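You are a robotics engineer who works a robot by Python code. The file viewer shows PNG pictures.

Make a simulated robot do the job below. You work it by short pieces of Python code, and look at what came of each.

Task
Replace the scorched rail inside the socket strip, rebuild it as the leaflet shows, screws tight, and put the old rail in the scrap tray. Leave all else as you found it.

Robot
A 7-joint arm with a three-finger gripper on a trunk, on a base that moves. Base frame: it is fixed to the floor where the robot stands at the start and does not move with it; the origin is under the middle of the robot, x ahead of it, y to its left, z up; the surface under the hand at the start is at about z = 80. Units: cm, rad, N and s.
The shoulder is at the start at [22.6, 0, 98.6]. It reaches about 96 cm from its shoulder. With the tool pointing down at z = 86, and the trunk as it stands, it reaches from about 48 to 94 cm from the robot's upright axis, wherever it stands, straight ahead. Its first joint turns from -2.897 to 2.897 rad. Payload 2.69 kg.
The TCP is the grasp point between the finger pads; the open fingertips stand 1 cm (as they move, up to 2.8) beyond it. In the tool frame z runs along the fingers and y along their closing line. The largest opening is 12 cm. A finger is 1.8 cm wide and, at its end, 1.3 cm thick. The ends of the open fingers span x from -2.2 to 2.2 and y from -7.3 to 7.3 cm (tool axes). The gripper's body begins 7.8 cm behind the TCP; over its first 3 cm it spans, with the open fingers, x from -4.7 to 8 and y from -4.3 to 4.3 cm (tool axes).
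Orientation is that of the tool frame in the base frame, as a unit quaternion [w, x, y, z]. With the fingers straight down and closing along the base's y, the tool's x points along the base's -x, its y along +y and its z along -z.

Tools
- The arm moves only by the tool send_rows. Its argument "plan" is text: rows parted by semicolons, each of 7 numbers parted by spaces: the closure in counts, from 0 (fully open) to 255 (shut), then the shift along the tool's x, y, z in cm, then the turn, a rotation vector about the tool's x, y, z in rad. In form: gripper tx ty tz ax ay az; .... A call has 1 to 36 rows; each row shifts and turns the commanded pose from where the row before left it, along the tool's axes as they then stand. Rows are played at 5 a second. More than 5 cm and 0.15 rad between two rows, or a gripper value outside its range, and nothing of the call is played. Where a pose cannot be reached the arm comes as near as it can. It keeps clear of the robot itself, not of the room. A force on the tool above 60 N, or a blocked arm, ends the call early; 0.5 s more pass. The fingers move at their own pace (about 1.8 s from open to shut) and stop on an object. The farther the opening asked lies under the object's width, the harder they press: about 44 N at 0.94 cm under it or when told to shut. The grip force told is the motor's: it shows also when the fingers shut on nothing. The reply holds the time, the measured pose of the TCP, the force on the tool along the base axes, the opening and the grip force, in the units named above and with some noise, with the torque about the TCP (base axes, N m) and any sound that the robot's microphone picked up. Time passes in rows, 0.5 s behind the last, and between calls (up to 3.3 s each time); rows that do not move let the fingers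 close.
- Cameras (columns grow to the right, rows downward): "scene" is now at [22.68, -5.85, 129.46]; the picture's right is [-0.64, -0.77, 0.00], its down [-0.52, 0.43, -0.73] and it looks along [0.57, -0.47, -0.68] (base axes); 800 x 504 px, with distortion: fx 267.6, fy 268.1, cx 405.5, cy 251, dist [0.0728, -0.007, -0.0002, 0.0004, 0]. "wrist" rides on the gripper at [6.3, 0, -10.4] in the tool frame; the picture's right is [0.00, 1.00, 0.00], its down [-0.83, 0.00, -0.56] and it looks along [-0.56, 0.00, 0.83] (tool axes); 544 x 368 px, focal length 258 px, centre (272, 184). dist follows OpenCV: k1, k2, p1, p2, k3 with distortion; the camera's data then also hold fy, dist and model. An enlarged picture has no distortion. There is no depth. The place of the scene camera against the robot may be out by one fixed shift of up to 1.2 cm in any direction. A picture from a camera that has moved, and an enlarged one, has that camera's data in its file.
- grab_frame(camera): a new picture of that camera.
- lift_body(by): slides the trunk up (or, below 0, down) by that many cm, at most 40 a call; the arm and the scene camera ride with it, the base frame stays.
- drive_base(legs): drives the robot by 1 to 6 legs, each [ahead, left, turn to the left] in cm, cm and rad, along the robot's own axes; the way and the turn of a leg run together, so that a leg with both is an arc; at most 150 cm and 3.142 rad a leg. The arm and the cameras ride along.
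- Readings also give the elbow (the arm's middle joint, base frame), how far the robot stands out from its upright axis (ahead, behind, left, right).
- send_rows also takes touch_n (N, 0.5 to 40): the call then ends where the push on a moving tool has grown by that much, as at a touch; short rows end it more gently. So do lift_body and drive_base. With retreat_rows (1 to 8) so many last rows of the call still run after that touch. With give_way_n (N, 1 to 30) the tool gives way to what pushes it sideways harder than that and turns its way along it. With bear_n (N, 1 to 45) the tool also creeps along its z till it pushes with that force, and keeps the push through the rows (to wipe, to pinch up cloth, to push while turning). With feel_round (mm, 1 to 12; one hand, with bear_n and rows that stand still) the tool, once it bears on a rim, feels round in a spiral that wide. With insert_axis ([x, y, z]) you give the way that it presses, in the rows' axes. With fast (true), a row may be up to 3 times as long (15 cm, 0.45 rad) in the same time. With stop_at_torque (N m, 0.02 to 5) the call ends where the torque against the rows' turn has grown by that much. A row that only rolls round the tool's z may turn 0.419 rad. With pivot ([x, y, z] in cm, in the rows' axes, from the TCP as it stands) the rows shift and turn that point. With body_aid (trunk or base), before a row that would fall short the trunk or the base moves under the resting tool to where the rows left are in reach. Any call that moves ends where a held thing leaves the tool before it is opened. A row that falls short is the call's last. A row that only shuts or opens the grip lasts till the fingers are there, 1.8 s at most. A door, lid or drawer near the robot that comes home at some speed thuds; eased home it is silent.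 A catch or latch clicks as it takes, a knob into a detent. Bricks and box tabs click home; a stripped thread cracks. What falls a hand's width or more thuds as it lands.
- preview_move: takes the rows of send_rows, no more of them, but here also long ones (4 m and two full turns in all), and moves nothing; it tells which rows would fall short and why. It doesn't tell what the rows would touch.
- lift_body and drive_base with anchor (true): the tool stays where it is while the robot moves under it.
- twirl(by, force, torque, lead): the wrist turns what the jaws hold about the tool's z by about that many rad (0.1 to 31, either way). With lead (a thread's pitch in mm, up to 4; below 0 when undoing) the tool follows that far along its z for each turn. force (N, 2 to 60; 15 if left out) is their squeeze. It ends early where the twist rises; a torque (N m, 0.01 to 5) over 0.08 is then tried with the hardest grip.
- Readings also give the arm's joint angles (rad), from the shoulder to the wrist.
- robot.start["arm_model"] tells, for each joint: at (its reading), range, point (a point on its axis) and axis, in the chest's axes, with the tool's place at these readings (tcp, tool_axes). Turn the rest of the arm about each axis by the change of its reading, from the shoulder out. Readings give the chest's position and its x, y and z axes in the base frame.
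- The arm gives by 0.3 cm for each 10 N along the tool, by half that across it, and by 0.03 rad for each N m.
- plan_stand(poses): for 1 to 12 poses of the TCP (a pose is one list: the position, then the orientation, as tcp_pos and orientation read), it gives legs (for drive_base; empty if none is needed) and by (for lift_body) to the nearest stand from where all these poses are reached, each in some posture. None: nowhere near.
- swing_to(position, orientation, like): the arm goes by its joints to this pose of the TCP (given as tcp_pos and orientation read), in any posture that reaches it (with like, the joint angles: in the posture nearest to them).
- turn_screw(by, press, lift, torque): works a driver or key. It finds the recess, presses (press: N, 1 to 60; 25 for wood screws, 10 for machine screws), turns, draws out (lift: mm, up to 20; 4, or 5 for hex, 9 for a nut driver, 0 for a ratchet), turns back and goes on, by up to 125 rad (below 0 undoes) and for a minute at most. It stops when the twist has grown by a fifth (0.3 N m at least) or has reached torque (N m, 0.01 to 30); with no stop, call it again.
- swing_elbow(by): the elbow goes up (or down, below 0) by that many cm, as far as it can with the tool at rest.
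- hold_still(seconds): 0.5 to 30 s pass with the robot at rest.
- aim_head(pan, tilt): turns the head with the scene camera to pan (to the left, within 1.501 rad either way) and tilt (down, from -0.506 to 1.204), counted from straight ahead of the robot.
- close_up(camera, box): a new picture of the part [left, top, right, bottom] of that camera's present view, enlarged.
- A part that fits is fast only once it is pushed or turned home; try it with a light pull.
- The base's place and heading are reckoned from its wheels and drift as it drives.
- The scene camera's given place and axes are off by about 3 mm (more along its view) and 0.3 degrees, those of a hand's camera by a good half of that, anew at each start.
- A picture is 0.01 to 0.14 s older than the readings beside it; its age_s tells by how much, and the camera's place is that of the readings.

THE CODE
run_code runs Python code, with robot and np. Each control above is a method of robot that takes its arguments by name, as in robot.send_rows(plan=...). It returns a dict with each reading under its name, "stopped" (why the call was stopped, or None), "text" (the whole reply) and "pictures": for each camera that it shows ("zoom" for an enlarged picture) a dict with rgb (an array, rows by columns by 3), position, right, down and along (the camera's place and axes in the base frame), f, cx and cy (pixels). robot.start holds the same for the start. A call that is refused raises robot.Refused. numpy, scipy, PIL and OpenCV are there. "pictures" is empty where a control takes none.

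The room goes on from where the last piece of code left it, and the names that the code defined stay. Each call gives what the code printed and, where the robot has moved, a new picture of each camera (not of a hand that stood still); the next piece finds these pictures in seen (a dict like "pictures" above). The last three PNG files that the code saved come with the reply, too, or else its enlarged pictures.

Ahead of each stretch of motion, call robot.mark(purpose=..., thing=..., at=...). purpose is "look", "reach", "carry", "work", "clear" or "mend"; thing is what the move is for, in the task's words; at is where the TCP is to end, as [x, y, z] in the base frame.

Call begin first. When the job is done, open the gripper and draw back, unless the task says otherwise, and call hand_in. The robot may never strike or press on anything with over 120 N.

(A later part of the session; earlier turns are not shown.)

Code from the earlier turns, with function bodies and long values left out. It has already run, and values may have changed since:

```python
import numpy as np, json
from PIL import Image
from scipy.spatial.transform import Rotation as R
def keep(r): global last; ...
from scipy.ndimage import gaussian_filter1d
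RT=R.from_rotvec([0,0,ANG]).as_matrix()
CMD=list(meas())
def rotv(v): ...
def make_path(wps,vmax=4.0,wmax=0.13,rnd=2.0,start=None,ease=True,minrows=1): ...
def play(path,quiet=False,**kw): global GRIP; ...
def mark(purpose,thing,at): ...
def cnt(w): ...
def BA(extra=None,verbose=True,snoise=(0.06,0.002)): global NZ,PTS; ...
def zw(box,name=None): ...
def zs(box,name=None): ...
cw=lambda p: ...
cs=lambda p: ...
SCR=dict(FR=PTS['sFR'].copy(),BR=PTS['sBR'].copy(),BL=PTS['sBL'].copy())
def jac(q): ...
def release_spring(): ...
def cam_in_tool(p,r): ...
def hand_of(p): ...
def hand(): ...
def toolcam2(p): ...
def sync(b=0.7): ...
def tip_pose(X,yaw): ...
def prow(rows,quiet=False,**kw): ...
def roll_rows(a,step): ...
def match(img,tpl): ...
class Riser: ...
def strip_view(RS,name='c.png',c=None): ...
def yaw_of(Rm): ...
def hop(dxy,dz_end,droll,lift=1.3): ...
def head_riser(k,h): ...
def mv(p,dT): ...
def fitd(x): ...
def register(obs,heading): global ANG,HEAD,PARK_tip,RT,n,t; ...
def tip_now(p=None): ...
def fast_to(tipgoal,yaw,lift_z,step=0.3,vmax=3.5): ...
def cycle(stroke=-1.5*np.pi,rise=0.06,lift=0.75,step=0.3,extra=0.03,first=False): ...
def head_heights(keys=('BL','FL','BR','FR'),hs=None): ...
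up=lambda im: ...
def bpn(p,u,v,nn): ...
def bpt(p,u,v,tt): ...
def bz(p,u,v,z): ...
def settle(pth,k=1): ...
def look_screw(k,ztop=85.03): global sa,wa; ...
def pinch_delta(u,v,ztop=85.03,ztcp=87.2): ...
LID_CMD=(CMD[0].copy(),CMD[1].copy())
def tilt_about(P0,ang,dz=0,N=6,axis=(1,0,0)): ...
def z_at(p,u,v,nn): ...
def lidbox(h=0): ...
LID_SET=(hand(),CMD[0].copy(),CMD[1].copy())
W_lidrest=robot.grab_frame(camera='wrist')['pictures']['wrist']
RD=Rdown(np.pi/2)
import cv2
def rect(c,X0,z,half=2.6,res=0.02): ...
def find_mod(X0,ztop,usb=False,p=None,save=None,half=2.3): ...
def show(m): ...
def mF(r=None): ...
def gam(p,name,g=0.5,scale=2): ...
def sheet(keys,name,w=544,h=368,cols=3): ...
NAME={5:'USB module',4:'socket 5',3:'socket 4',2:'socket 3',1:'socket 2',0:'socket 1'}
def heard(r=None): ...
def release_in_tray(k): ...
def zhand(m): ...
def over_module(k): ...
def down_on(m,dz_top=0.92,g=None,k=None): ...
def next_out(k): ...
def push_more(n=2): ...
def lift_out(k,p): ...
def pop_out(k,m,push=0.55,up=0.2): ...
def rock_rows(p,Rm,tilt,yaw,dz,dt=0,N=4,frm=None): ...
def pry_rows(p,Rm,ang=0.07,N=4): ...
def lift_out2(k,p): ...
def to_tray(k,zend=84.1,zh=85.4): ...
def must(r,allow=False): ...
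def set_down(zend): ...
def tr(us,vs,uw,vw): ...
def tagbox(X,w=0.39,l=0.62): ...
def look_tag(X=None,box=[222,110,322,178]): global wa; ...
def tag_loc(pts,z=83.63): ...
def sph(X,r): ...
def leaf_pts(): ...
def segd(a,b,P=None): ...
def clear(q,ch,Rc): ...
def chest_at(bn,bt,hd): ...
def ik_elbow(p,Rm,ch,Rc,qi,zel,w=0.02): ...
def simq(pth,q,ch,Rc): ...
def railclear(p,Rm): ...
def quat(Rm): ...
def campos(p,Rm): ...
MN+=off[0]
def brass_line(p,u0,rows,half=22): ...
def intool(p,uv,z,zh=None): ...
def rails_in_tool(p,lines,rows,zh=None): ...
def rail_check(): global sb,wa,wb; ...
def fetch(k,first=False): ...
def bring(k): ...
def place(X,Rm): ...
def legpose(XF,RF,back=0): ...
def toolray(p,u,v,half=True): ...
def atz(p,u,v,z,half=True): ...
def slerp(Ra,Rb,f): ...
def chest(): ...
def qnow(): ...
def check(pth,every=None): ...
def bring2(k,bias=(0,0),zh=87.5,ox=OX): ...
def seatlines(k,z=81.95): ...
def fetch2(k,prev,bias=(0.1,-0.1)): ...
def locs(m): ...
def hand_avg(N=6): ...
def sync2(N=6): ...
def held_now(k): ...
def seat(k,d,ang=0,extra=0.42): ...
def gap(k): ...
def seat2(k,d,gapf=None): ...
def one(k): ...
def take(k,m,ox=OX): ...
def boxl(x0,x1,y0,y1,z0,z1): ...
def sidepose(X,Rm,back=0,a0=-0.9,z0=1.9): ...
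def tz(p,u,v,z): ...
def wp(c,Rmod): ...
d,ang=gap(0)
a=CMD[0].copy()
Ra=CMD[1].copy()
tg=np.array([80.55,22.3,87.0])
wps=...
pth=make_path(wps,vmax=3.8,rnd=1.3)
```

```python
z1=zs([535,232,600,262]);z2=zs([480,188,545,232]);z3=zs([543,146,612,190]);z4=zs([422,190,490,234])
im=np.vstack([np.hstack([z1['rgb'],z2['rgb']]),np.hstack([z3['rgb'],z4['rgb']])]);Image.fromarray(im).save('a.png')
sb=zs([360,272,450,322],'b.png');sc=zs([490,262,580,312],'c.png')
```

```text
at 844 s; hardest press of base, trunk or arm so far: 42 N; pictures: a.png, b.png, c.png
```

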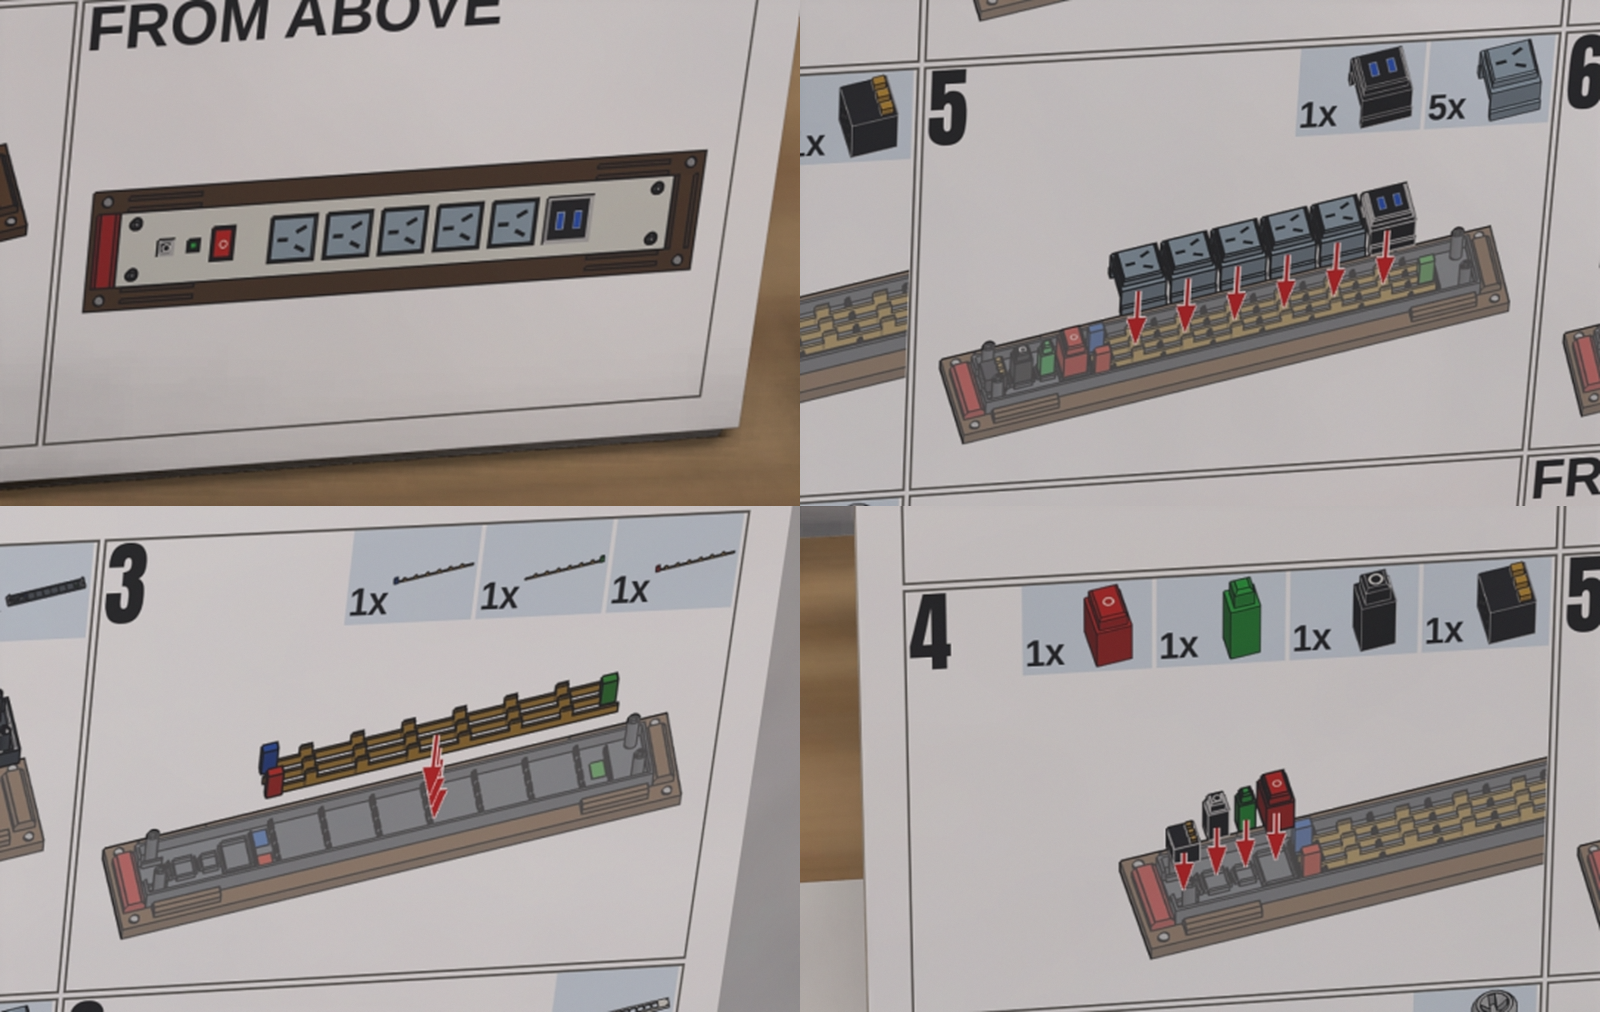

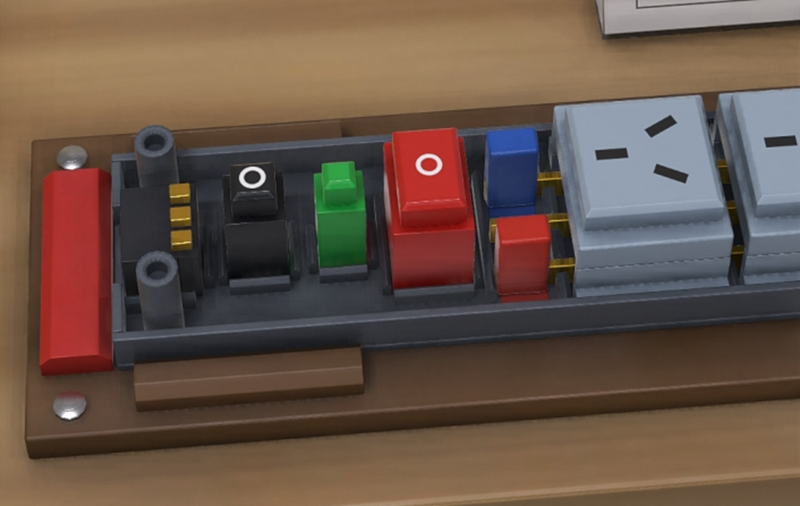

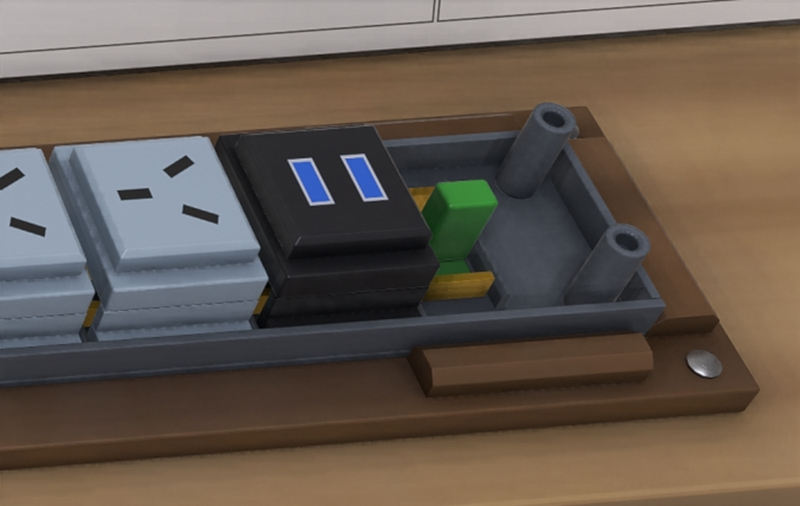

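```python
def samp(c,P):
    D=np.asarray(P).reshape(-1,3)@RT.T-c['position'];x=D@c['right'];y=D@c['down'];w=D@c['along']
    sh=np.asarray(P).shape[:-1]
    u=(c['cx']+c['f']*x/w).reshape(sh).astype(np.float32);v=(c['cy']+c.get('fy',c['f'])*y/w).reshape(sh).astype(np.float32)
    return cv2.remap(c['rgb'],u,v,cv2.INTER_CUBIC).astype(float)
def toolplane(p,zt,xs,ys):
    tp,Rm=hand_of(p);Xg,Yg=np.meshgrid(xs,ys,indexing='ij')
    return samp(cw(p),np.stack([Xg,Yg,np.full_like(Xg,zt)],-1)@Rm.T+tp)
def tableplane(p,z,ts,ns):
    Tg,Ng=np.meshgrid(ts,ns,indexing='ij');return samp(cw(p),np.stack([Ng,Tg,np.full_like(Tg,z)],-1))
def edge(prof,xs,x0,w,sign):
    g=sign*np.gradient(gaussian_filter1d(prof,2));k=np.nonzero(np.abs(xs-x0)<w)[0];i=k[np.argmax(g[k])]
    j=np.arange(max(i-5,0),min(i+6,len(xs)));ww=np.clip(g[j]-0.4*g[i],0,None);return (xs[j]*ww).sum()/ww.sum()
tp,Rm=hand_of(wz0:=zw([150,0,394,320]))
ts=np.arange(tp[1]-6,tp[1]+20,0.01);ns=np.arange(tp[0]-3.8,tp[0]+3.8,0.01)
im=tableplane(wz0,83.25,ts,ns);Image.fromarray(im.astype(np.uint8).transpose(1,0,2)[::-1,::-1]).resize((1300,380)).save('a.png')
b=im[...,2];E=[]
for t_ in np.arange(-5,13,1.5):
    i=np.argmin(np.abs(ts-tp[1]-t_));pr=b[i-20:i+20].mean(0)
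    e0,e1=edge(pr,ns,tp[0]-2.9,0.5,1),edge(pr,ns,tp[0]+2.7,0.5,-1);E.append((ts[i],(e0+e1)/2,e1-e0))
E=np.array(E);print(E.round(3));cf=np.polyfit(E[:,0]-tp[1],E[:,1],1);print(cf,tp,yaw_of(Rm)-np.pi/2)
pr=b[:,np.abs(ns-cf[1])<1].mean(1)
g=np.gradient(gaussian_filter1d(pr,3))
from scipy.signal import find_peaks
print('down edges',ts[find_peaks(-g,height=2,distance=100)[0]].round(2),'up',ts[find_peaks(g,height=2,distance=100)[0]].round(2))
```

```text
[[17.325 80.348  5.561]
 [18.825 80.353  5.562]
 [20.325 80.332  5.612]
 [21.825 80.335  5.62 ]
 [23.325 80.331  5.64 ]
 [24.825 80.369  5.578]
 [26.325 80.375  5.579]
 [27.825 80.377  5.58 ]
 [29.325 80.379  5.582]
 [30.825 80.382  5.57 ]
 [32.325 80.393  5.58 ]
 [33.825 80.393  5.615]]
[ 0.004 80.352] [80.6   22.325 86.988] 0.0018683709679760963
down edges [20.23 24.4  28.61 34.8  37.45 39.39 40.86 42.07] up [19.57 23.76 27.94 32.15 36.52 38.39 40.61]
at 844 s; hardest press of base, trunk or arm so far: 42 N; pictures: a.png
```

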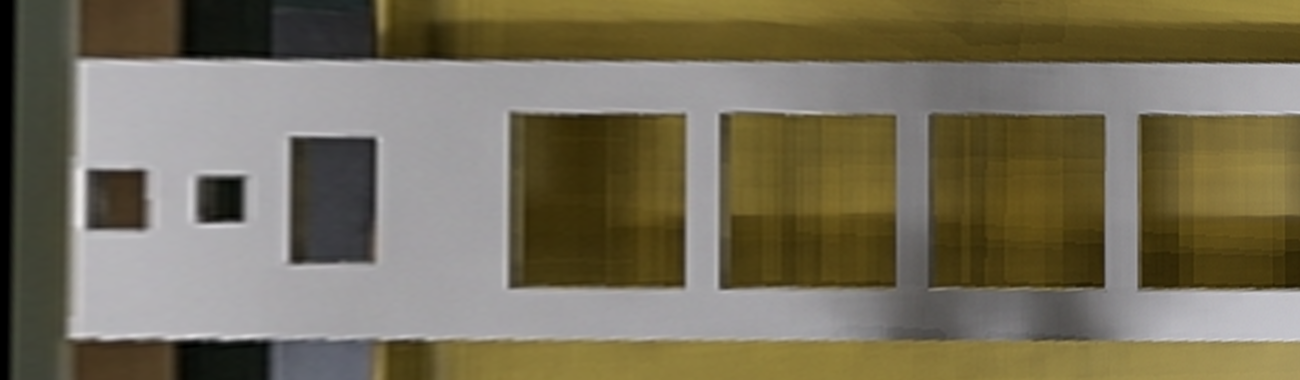

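```python
d=np.array([80.41,22.55,84.3])-tp
Rl=rotv([0,0,-0.0035])@RD;dR=Rl@hand_avg()[1].T;print(R.from_matrix(dR).as_rotvec())
p=CMD[0]+d;R2=dR@CMD[1]
must(play(make_path([(p,R2,cnt(6.6))],vmax=1.1),touch_n=6))
def lid_in_tool(p,zt=1.05,x0=-9,x1=5):
    xs=np.arange(x0-0.5,x1+1.3,0.01);ys=np.arange(-3.6,3.7,0.01);im=toolplane(p,zt,xs,ys);b=im[...,2];E=[]
    for x in list(np.arange(x0,-3.5,1.0))+list(np.arange(3.2,x1+0.9,0.5)):
        i=np.argmin(np.abs(xs-x));pr=b[i-15:i+15].mean(0)
        e0,e1=edge(pr,ys,-2.74,0.45,1),edge(pr,ys,2.86,0.45,-1);E.append((xs[i],(e0+e1)/2,e1-e0))
    return np.array(E),im,xs,ys
wz=zw([150,0,394,320],'b.png');E,im,xs,ys=lid_in_tool(wz);print(E.round(3));print(hand_avg())
```

```text
[-0.001 -0.009 -0.005]
t=845.9 tcp [80.56 22.43 84.35] cmd [80.36 22.52 84.31] rot err [0.    0.008 0.002] F [ 0.2  0.8 -0.7] M [ 0.   -0.03 -0.01] w 6.55 gf 0.0 stop None
   q [-0.766, 1.735, 1.611, 1.452, 1.405, 1.55, 1.1] elbow [ 47.  36. 108.] trunk [-60.0, 1.3]
   >> joints allow a turn about the tool's z of: [1.92, -4.189] | hardest press of base, trunk or arm so far: 42 N
[[-9.    -0.034  5.534]
 [-8.    -0.035  5.52 ]
 [-7.    -0.027  5.53 ]
 [-6.    -0.021  5.533]
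 [-5.    -0.03   5.522]
 [-4.    -0.026  5.525]
 [ 3.2   -0.014  5.52 ]
 [ 3.7   -0.015  5.516]
 [ 4.2   -0.012  5.519]
 [ 4.7   -0.01   5.517]
 [ 5.2   -0.012  5.517]
 [ 5.7   -0.011  5.518]]
(array([80.404, 22.403, 84.277]), array([[-0.003, -1.   ,  0.002],
       [-1.   ,  0.003,  0.001],
       [-0.001, -0.002, -1.   ]]))
at 846 s; hardest press of base, trunk or arm so far: 42 N; pictures: scene, wrist, b.png
```

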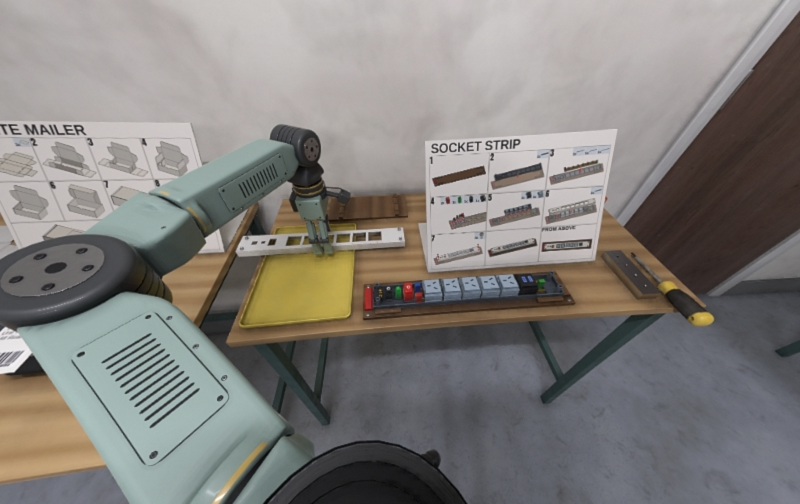

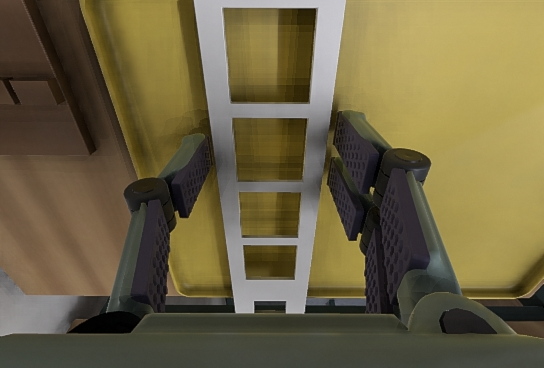

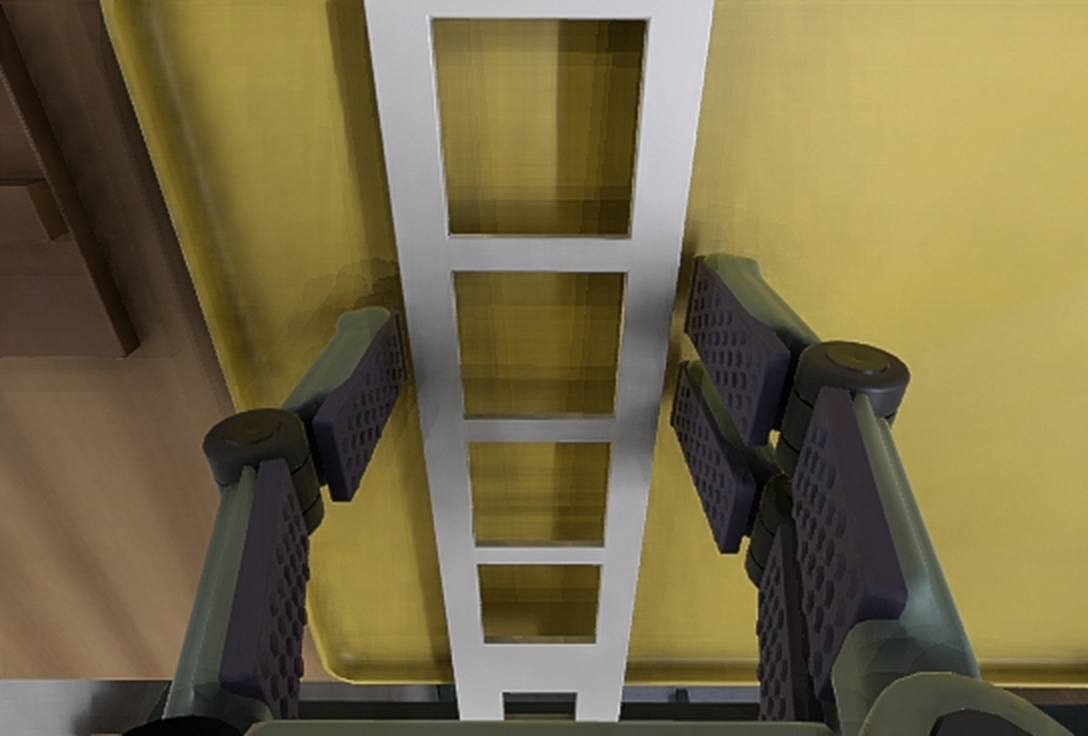

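```python
p=CMD[0]+[0.08,0,-0.08];Rm=CMD[1].copy()
must(play([(p,Rm,cnt(6.0)),(p,Rm,255),(p,Rm,255)]))
wz=zw([150,0,394,320],'b.png');E,im,xs,ys=lid_in_tool(wz);print(E.round(3));print(hand_avg())
W_lidheld=wz
sync2()
a=CMD[0].copy();Ra=CMD[1].copy()
hv=np.array([61.66,-11.05,88.1])
wps=[(a+[0,0,3.2],Ra,None),(np.array([76,22.2,89.2]),RD,None),(np.array([66,21.3,89.3]),RD,None),(np.array([62,13,89.3]),RD,None),(np.r_[hv[0],hv[1]+2,89.3],RD,None),(hv,RD,None)]
pL=make_path(wps,vmax=2.3,wmax=0.1,rnd=1.6);print(len(pL));check(pL,5)
print([ (round(p[0][0],1),round(p[0][1],1)) for p in pL if 10<p[0][1]<21.5])
```

```text
t=847.2 tcp [80.67 22.56 84.18] cmd [80.44 22.52 84.23] rot err [0.    0.    0.002] F [ 0.3  0.6 -0.2] M [-0.01  0.03 -0.01] w 5.62 gf 42.2 stop None
   q [-0.768, 1.731, 1.609, 1.456, 1.41, 1.541, 1.101] elbow [ 47.  36. 108.] trunk [-60.0, 1.3]
   >> mean force: [0.06, 0.18, 0.12] | joints allow a turn about the tool's z of: [1.92, -4.189] | hardest press of base, trunk or arm so far: 42 N
[[-9.     0.027  5.576]
 [-8.     0.039  5.576]
 [-7.     0.031  5.578]
 [-6.     0.035  5.578]
 [-5.     0.043  5.571]
 [-4.     0.042  5.576]
 [ 3.2    0.054  5.566]
 [ 3.7    0.052  5.565]
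 [ 4.2    0.053  5.564]
 [ 4.7    0.054  5.563]
 [ 5.2    0.055  5.562]
 [ 5.7    0.055  5.563]]
(array([80.656, 22.574, 83.999]), array([[-0.002, -1.   ,  0.01 ],
       [-1.   ,  0.002, -0.   ],
       [ 0.   , -0.01 , -1.   ]]))
  sync [ 0.22  0.05 -0.23] [ 0.001 -0.001  0.003]
24
0 [-0.77  1.74  1.6   1.45  1.4   1.55  1.1 ] [42.5 21.5 20.8 14.5] elbow [ 47.  36. 108.]
5 [-0.98  1.82  1.5   1.78  1.31  1.59  0.97] [45.  23.9 20.7 15.8] elbow [ 40.  39. 111.]
11 [-1.06  1.86  1.42  2.15  1.25  1.54  0.67] [45.2 23.2 17.2 15.9] elbow [ 38.  40. 113.]
17 [-0.72  1.93  1.45  2.16  1.21  1.47  0.34] [43.2 18.  10.1 13.1] elbow [ 47.  33. 115.]
23 [-0.38  1.95  1.54  2.05  1.22  1.43  0.13] [34.8 17.2  9.2 12.6] elbow [ 54.  24. 116.]
  limit margin [1.75 0.21 0.97 0.38 1.46 0.41 1.9 ]
[(np.float64(67.3), np.float64(21.4)), (np.float64(65.5), np.float64(20.2)), (np.float64(64.5), np.float64(18.1)), (np.float64(63.5), np.float64(16.1)), (np.float64(62.5), np.float64(14.0)), (np.float64(62.0), np.float64(11.8))]
at 847 s; hardest press of base, trunk or arm so far: 42 N; pictures: scene, wrist, b.png
```

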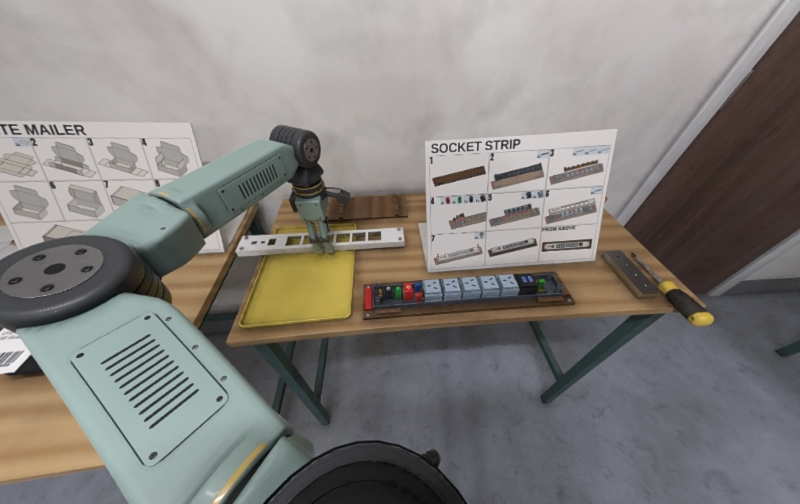

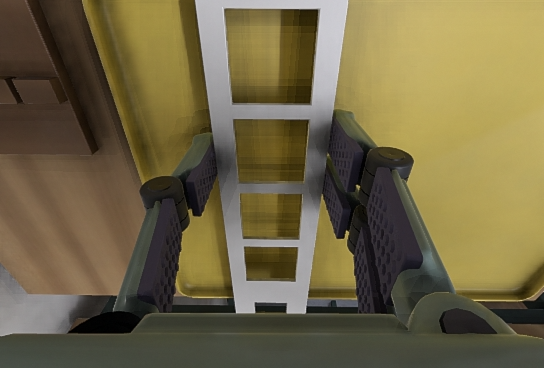

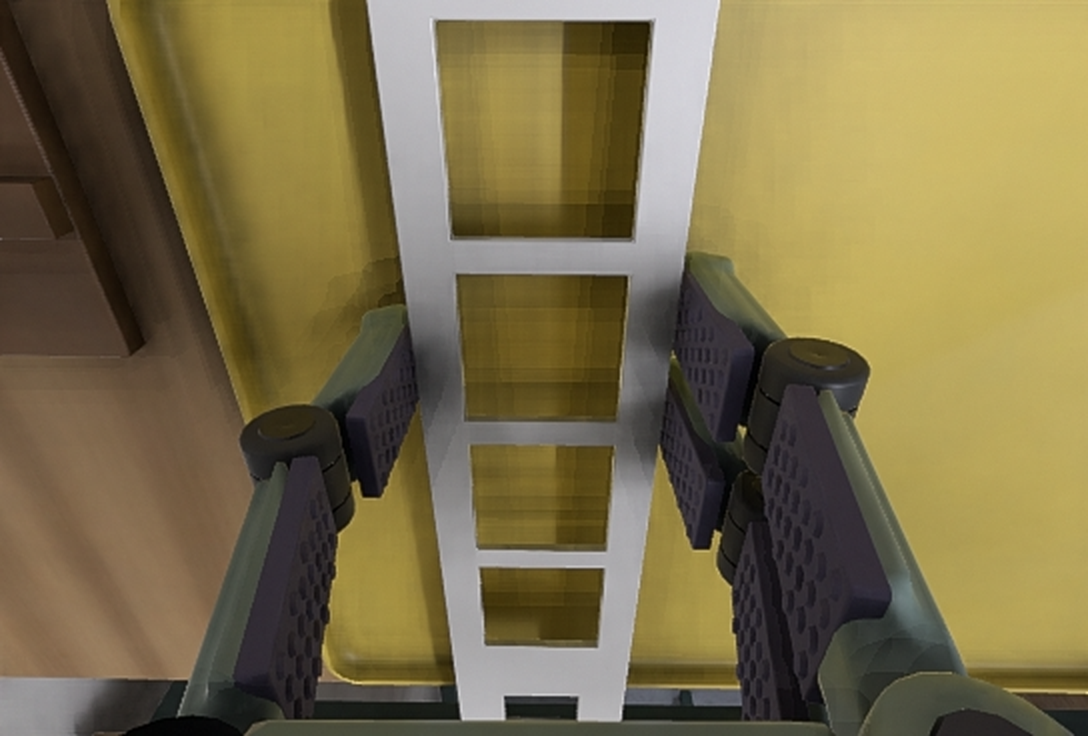

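```python
mark('carry','lid',[61.66,-11.05,85.3])
must(play(pL));assert last['gripper_width']>5.4
wz=zw([150,0,394,320],'a.png');print(hand_avg())
sb=zs([352,262,442,322],'b.png');sc=zs([500,252,590,312],'c.png')
```

```text
t=852.4 tcp [ 61.62 -11.07  88.3 ] cmd [ 61.66 -11.05  88.1 ] rot err [ 0.004  0.002 -0.004] F [-0.   0.1 -1.4] M [-0.01 -0.04 -0.01] w 5.62 gf 42.2 stop None
   q [-0.377, 1.899, 1.503, 2.053, 1.248, 1.482, 0.11] elbow [ 54.  24. 114.] trunk [-60.0, 1.3]
   >> joints allow a turn about the tool's z of: [2.967, -3.142] | hardest press of base, trunk or arm so far: 42 N
(array([ 61.334, -11.063,  88.307]), array([[-0.001, -1.   , -0.001],
       [-1.   ,  0.001,  0.003],
       [-0.003,  0.001, -1.   ]]))
at 852 s; hardest press of base, trunk or arm so far: 42 N; pictures: scene, wrist, a.png, b.png, c.png
```

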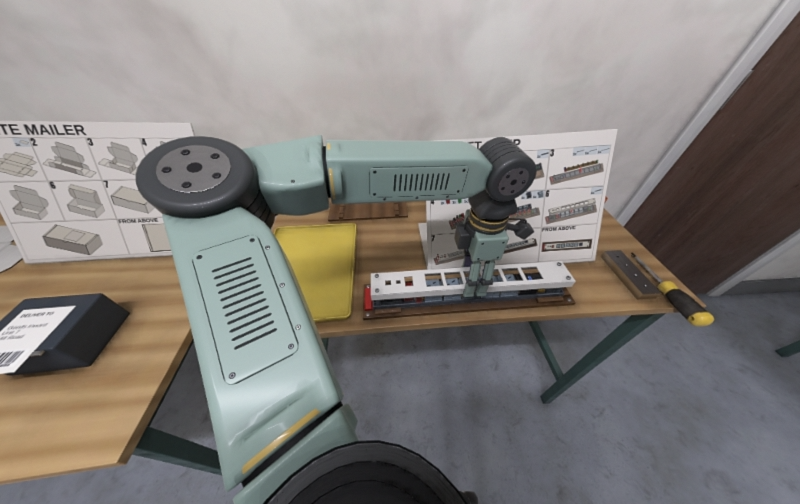

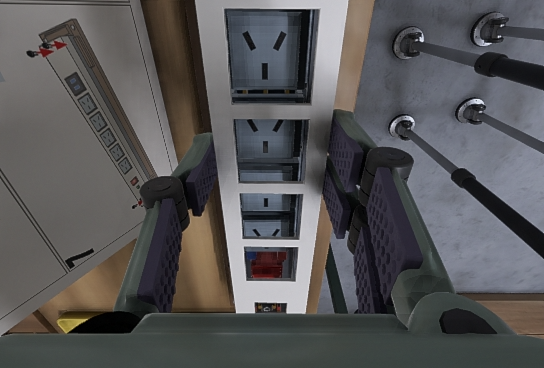

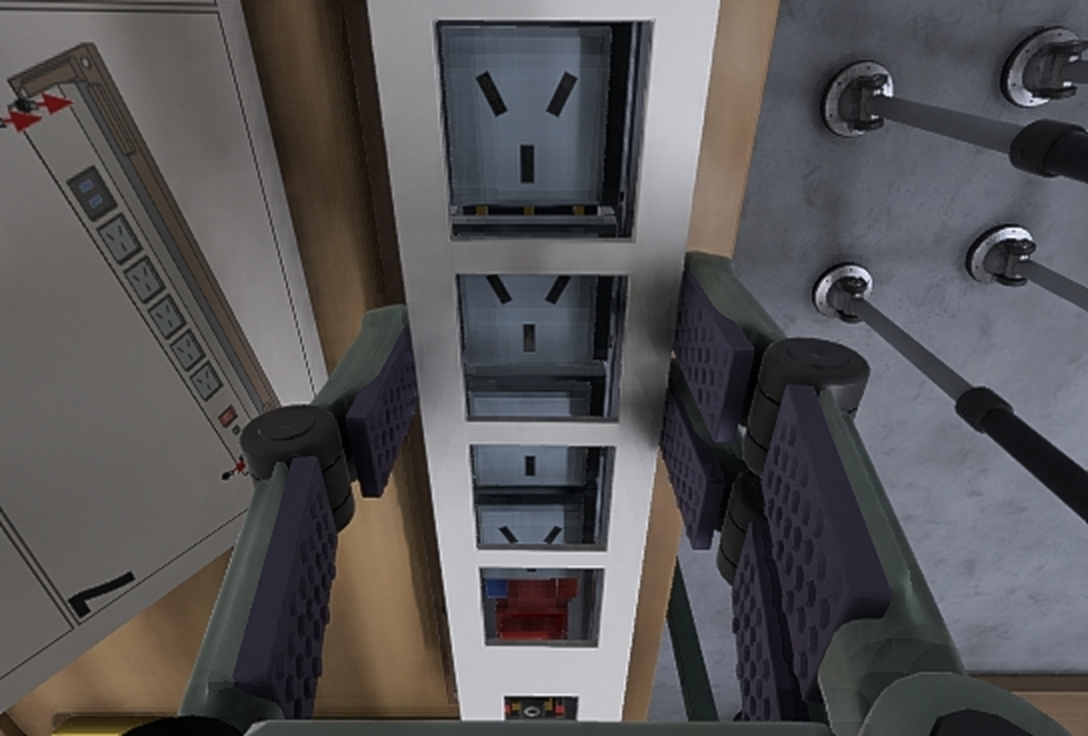

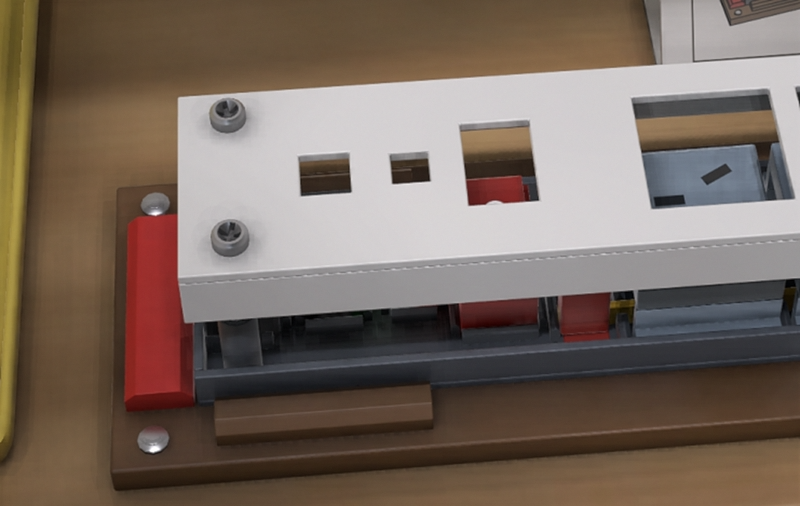

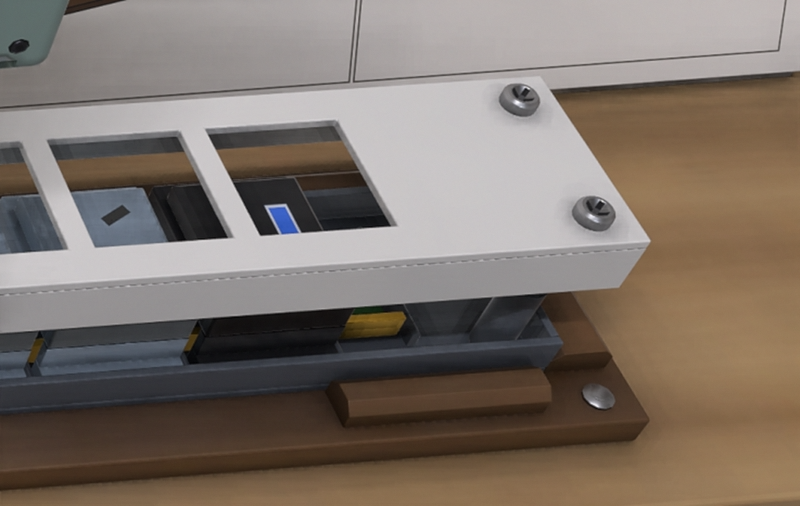

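```python
def win_in_tool(p,zt):
    xs=np.arange(-11,7,0.01);ys=np.arange(-1.2,1.3,0.02);im=toolplane(p,zt,xs,ys);pr=im[...,0].mean(1)
    g=np.gradient(gaussian_filter1d(pr,3))
    return xs[find_peaks(g,height=3,distance=100)[0]],xs[find_peaks(-g,height=3,distance=100)[0]]
print(win_in_tool(W_lidheld,1.1),win_in_tool(wz,1.1))
print(win_in_tool(W_lidheld,1.2))
nb=find_mod([MN,-15.7],84.55,half=1.5);show(nb);print(locs(nb))
tp,Rm=hand_of(wz);zt=locs(nb)[2]
for nm,uv in [('slot3',(527.5,163.5)),('slot2',(529,337.5)),('slot1',(530,466)),('ring',(531.5,712))]: print(nm,atz(wz,*uv,zt).round(2))
print({k:np.round(v,2) for k,v in PTS.items()})
for nm,p_,uv in [('cBL',sb,(178,98)),('cFL',sb,(180,279)),('cBR',sc,(541,76)),('cFR',sc,(650,240))]:
    print(nm,[bz(cs(p_),*uv,z).round(2) for z in(86.9,87.2)])
```

```text
(array([-6.12,  2.3 ,  6.49]), array([-9.66, -5.45, -1.24,  3.02,  6.75])) (array([-6.13, -3.15, -1.91,  2.3 ,  6.48]), array([-9.65, -5.45, -3.8 , -1.24,  3.01,  6.75]))
(array([-6.23,  2.26,  6.49]), array([-9.8 , -5.55, -1.31,  2.99,  6.76]))
  module [ 61.6  -15.74  84.55] ang -0.003 scale 1.004 in tool [ 4.69 -0.28  3.74] dyaw -0.001 hand [ 61.33 -11.06  88.31]
[ 4.693 -0.277  3.693]
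slot3 [ 3.88 -0.28  3.69]
slot2 [-0.33 -0.3   3.69]
slot1 [-4.57 -0.31  3.69]
ring [-17.76  -0.38   3.69]
{'btn': array([61.69,  6.59, 84.69]), 'cBL': array([64.48, 10.19, 84.24]), 'cBR': array([ 64.41, -31.76,  84.25]), 'cFR': array([ 58.86, -31.73,  84.22]), 'h1': array([ 68.64, -49.98,  82.02]), 'h2': array([ 65.61, -49.96,  82.03]), 'h3': array([ 62.62, -49.95,  82.02]), 'h4': array([ 59.61, -49.95,  82.02]), 'kFL': array([ 70.53, -47.99,  82.02]), 'kFR': array([ 70.56, -51.99,  82.01]), 'kNL': array([ 57.63, -47.98,  82.01]), 'kNR': array([ 57.61, -51.95,  81.99]), 'rivBL': array([65.39, 11.28, 81.1 ]), 'rivBR': array([ 65.34, -32.86,  81.1 ]), 'rivFR': array([ 57.93, -32.86,  81.11]), 'sBL': array([63.57,  8.97, 84.64]), 'sBR': array([ 63.55, -30.58,  84.64]), 'sFR': array([ 59.76, -30.56,  84.64]), 'shaft': array([ 59.23, -30.68,  86.49]), 'usb': array([ 63.38, -25.74,  84.31])}
cBL [array([64.31, 10.13, 86.9 ]), array([64.07, 10.11, 87.2 ])]
cFL [array([58.74, 10.09, 86.9 ]), array([58.53, 10.06, 87.2 ])]
cBR [array([ 64.2 , -32.01,  86.9 ]), array([ 63.96, -31.75,  87.2 ])]
cFR [array([ 58.71, -32.04,  86.9 ]), array([ 58.5 , -31.79,  87.2 ])]
at 852 s; hardest press of base, trunk or arm so far: 42 N; pictures: 1388_zoom.png
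```

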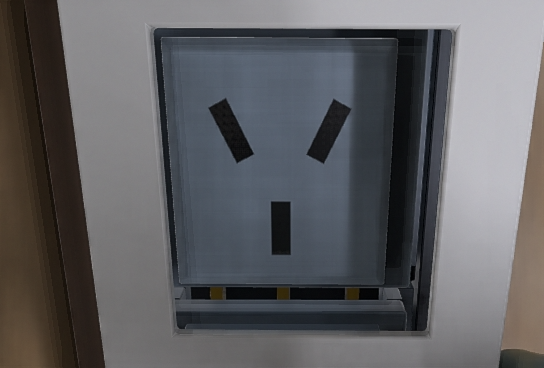

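```python
def lid_gap(ring=None):
    wz=zw([150,0,394,320]);nb=find_mod([MN,-15.7],84.55,half=1.5);l=locs(nb)
    up,dn=win_in_tool(wz,1.1);xw=up[np.argmin(np.abs(up-6.49))]-1.765
    E=lid_in_tool(wz,1.1)[0];cf=np.polyfit(E[:,0],E[:,1],1)
    d=np.array([-(l[1]-np.polyval(cf,l[0])),-(l[0]-xw),-(l[2]-1.1+0.31)])
    print('  lid gap (n,t,z)',d.round(2),'lid line',cf.round(4),'w',E[:,2].mean().round(3),'window x',round(xw,2),'module dyaw %.4f'%nb['dyaw']);return d,wz,l
p=CMD[0]+[0.35,0.03,-1.1];R2=rotv([-0.003,0,-0.002])@CMD[1]
must(play(make_path([(CMD[0]+[0.35,0.03,-0.45],R2,None),(p,R2,None)],vmax=0.35,rnd=0.2,ease=False),touch_n=4))
d,wz,l=lid_gap();Image.fromarray(wz['rgb']).resize((1088,736),Image.LANCZOS).save('a.png');print(hand_avg())
sb=zs([352,262,442,322],'b.png');sc=zs([500,252,590,312],'c.png')
```

```text
t=853.6 tcp [ 61.97 -10.86  87.29] cmd [ 62.01 -11.02  87.  ] rot err [ 0.007  0.002 -0.002] F [ 0.4 -0.  -0.6] M [-0.02 -0.02  0.  ] w 5.62 gf 42.3 stop None
   q [-0.374, 1.885, 1.527, 2.049, 1.271, 1.468, 0.117] elbow [ 54.  24. 114.] trunk [-60.0, 1.3]
   >> joints allow a turn about the tool's z of: [2.793, -3.142] | hardest press of base, trunk or arm so far: 42 N
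  lid gap (n,t,z) [-0.15 -0.02 -1.82] lid line [0.002 0.045] w 5.598 window x 4.72 module dyaw -0.0015
(array([ 61.8  , -11.011,  87.15 ]), array([[-0.001, -1.   , -0.001],
       [-1.   ,  0.001,  0.002],
       [-0.001,  0.001, -1.   ]]))
at 854 s; hardest press of base, trunk or arm so far: 42 N; pictures: scene, wrist, a.png, b.png, c.png
```

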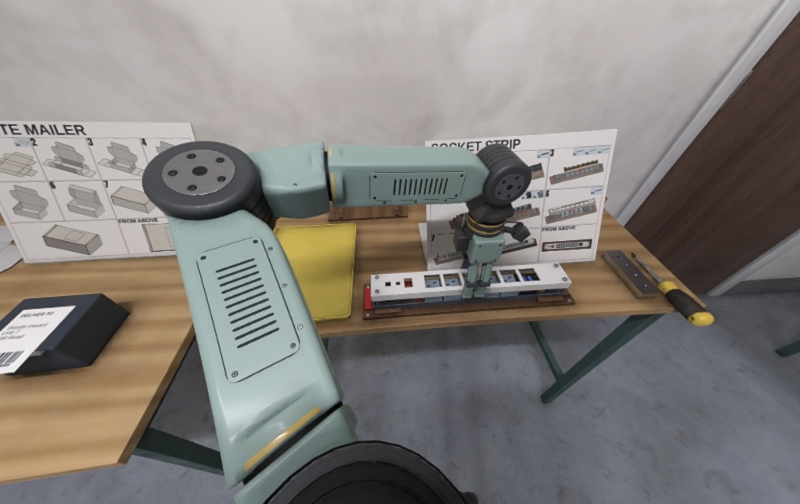

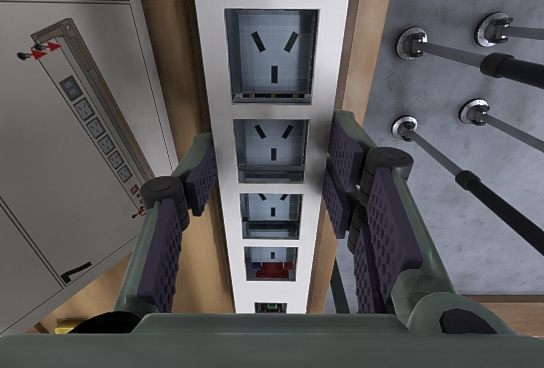

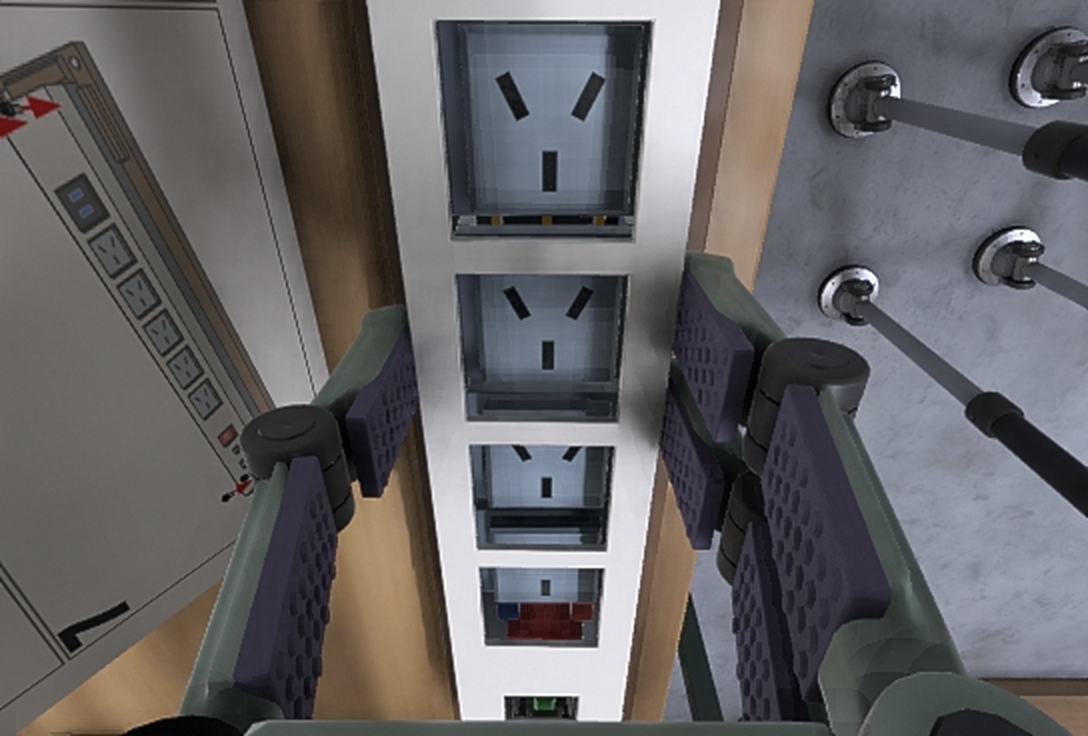

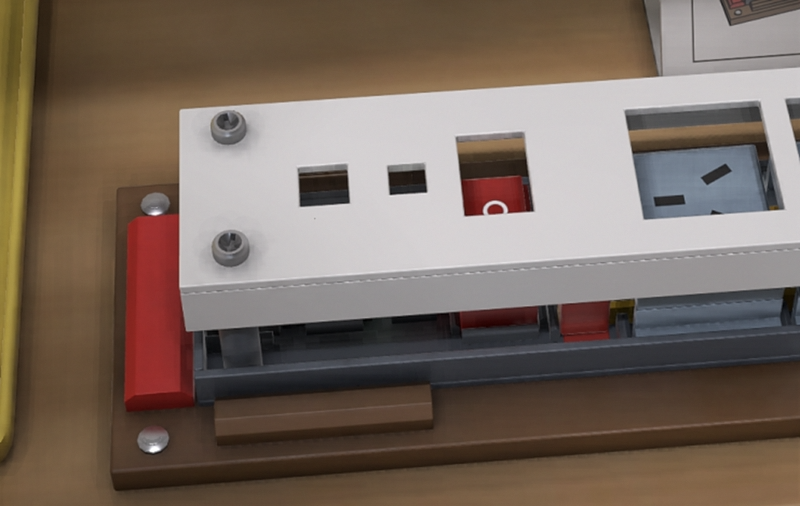

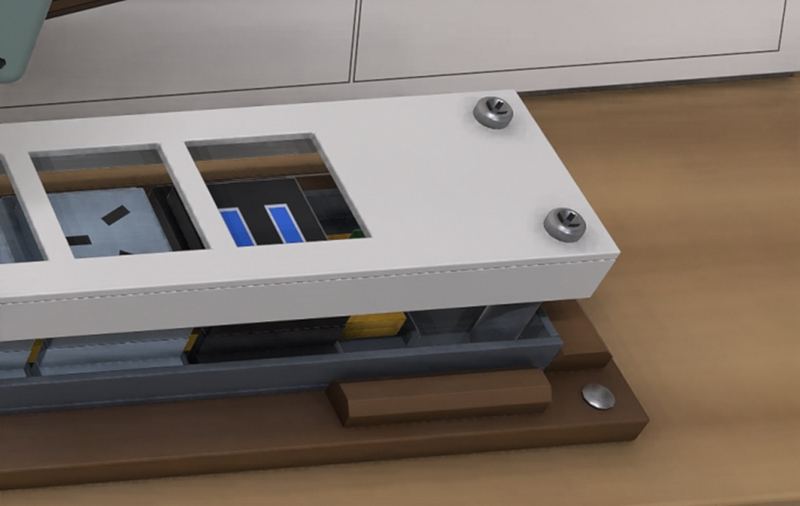

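```python
zt=l[2];P=np.array([atz(wz,*uv,zt) for uv in[(549.5,171),(547.5,355),(546.5,487),(546,587),(543.5,705)]]);print(P.round(3),np.polyfit(P[:,0],P[:,1],1))
for nm,p_,uv in [('cBL',sb,(179.5,109)),('cFL',sb,(181,287)),('cBR',sc,(515,90)),('cFR',sc,(620,252))]:
    print(nm,bz(cs(p_),*uv,86.06).round(2))
print('rivets',bz(cs(sb),154,203,81.1).round(2),bz(cs(sb),153,439,81.1).round(2),bz(cs(sc),599,396,81.1).round(2))
```

```text
[[  3.934   0.196   2.613]
 [ -0.288   0.181   2.613]
 [ -4.482   0.179   2.613]
 [ -8.68    0.186   2.613]
 [-15.421   0.122   2.613]] [0.003 0.189]
cBL [64.65 10.17 86.06]
cFL [59.11 10.14 86.06]
cBR [ 64.48 -31.78  86.06]
cFR [ 59.02 -31.81  86.06]
rivets [65.44 11.33 81.1 ] [58.01 11.3  81.1 ] [ 57.96 -32.92  81.1 ]
at 854 s; hardest press of base, trunk or arm so far: 42 N; pictures: none, as the robot has not moved
```

```python
must(play([(CMD[0]+[-0.12,-0.01,-0.1],CMD[1].copy(),255),(CMD[0]+[-0.12,-0.01,-0.22],CMD[1].copy(),255)],touch_n=4))
d,wz,l=lid_gap()
```

```text
t=854.4 tcp [ 61.84 -10.92  87.09] cmd [ 61.89 -11.03  86.78] rot err [ 0.004  0.002 -0.002] F [-0.8  0.2 -1.1] M [ 0.01  0.01 -0.01] w 5.62 gf 42.3 stop None
   q [-0.374, 1.883, 1.531, 2.053, 1.274, 1.464, 0.113] elbow [ 55.  25. 113.] trunk [-60.0, 1.3]
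   >> joints allow a turn about the tool's z of: [2.967, -3.142] | hardest press of base, trunk or arm so far: 42 N
  lid gap (n,t,z) [-0.03  0.   -1.62] lid line [0.002 0.045] w 5.598 window x 4.71 module dyaw -0.0021
at 854 s; hardest press of base, trunk or arm so far: 42 N; pictures: scene, wrist, 1403_zoom.png, 1405_zoom.png
```

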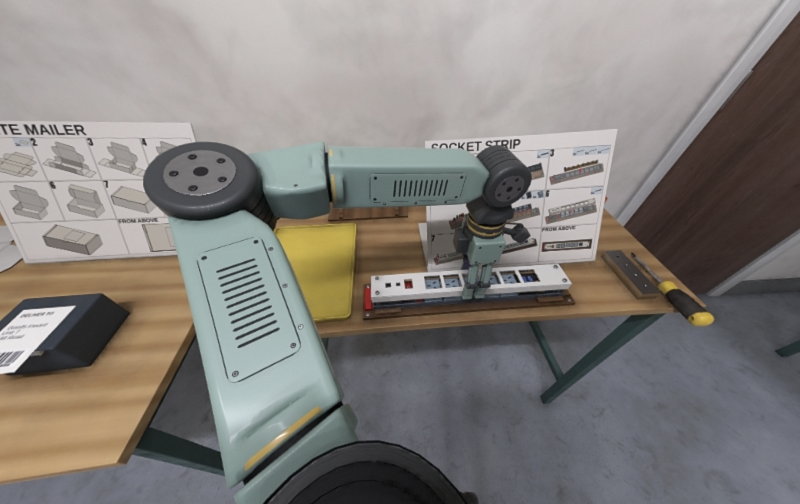

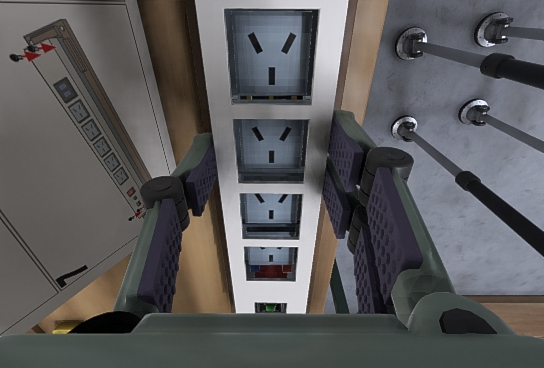

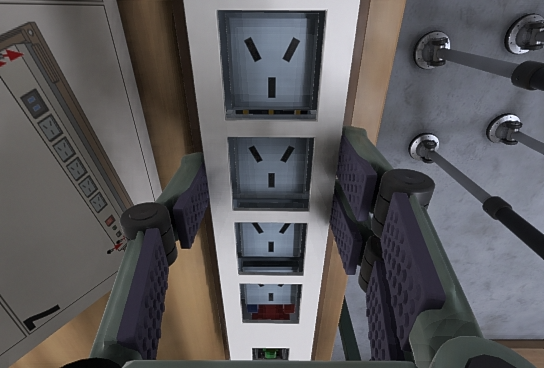

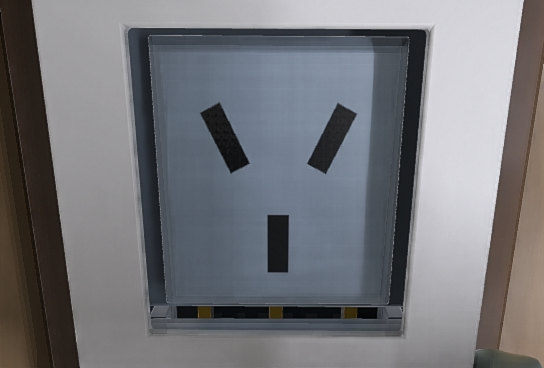

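```python
r=play(make_path([(CMD[0]+[-0.02,0,-0.8],None,None)],vmax=0.2,ease=False),touch_n=3.5);print(heard())
d,wz,l=lid_gap()
sb=zs([352,262,442,322],'b.png');sc=zs([500,252,590,312],'c.png')
```

```text
t=855.7 tcp [ 61.88 -11.1   86.24] cmd [ 61.87 -11.03  85.98] rot err [ 0.004  0.002 -0.002] F [ 0.3  0.1 -1.6] M [-0.01  0.03  0.  ] w 5.62 gf 41.7 stop None
   q [-0.37, 1.874, 1.548, 2.056, 1.288, 1.454, 0.108] elbow [ 55.  24. 113.] trunk [-60.0, 1.3]
   >> joints allow a turn about the tool's z of: [2.793, -3.142] | hardest press of base, trunk or arm so far: 42 N
[]
  lid gap (n,t,z) [-0.02  0.06 -0.79] lid line [0.002 0.044] w 5.599 window x 4.71 module dyaw -0.0031
at 856 s; hardest press of base, trunk or arm so far: 42 N; pictures: scene, wrist, b.png, c.png
```

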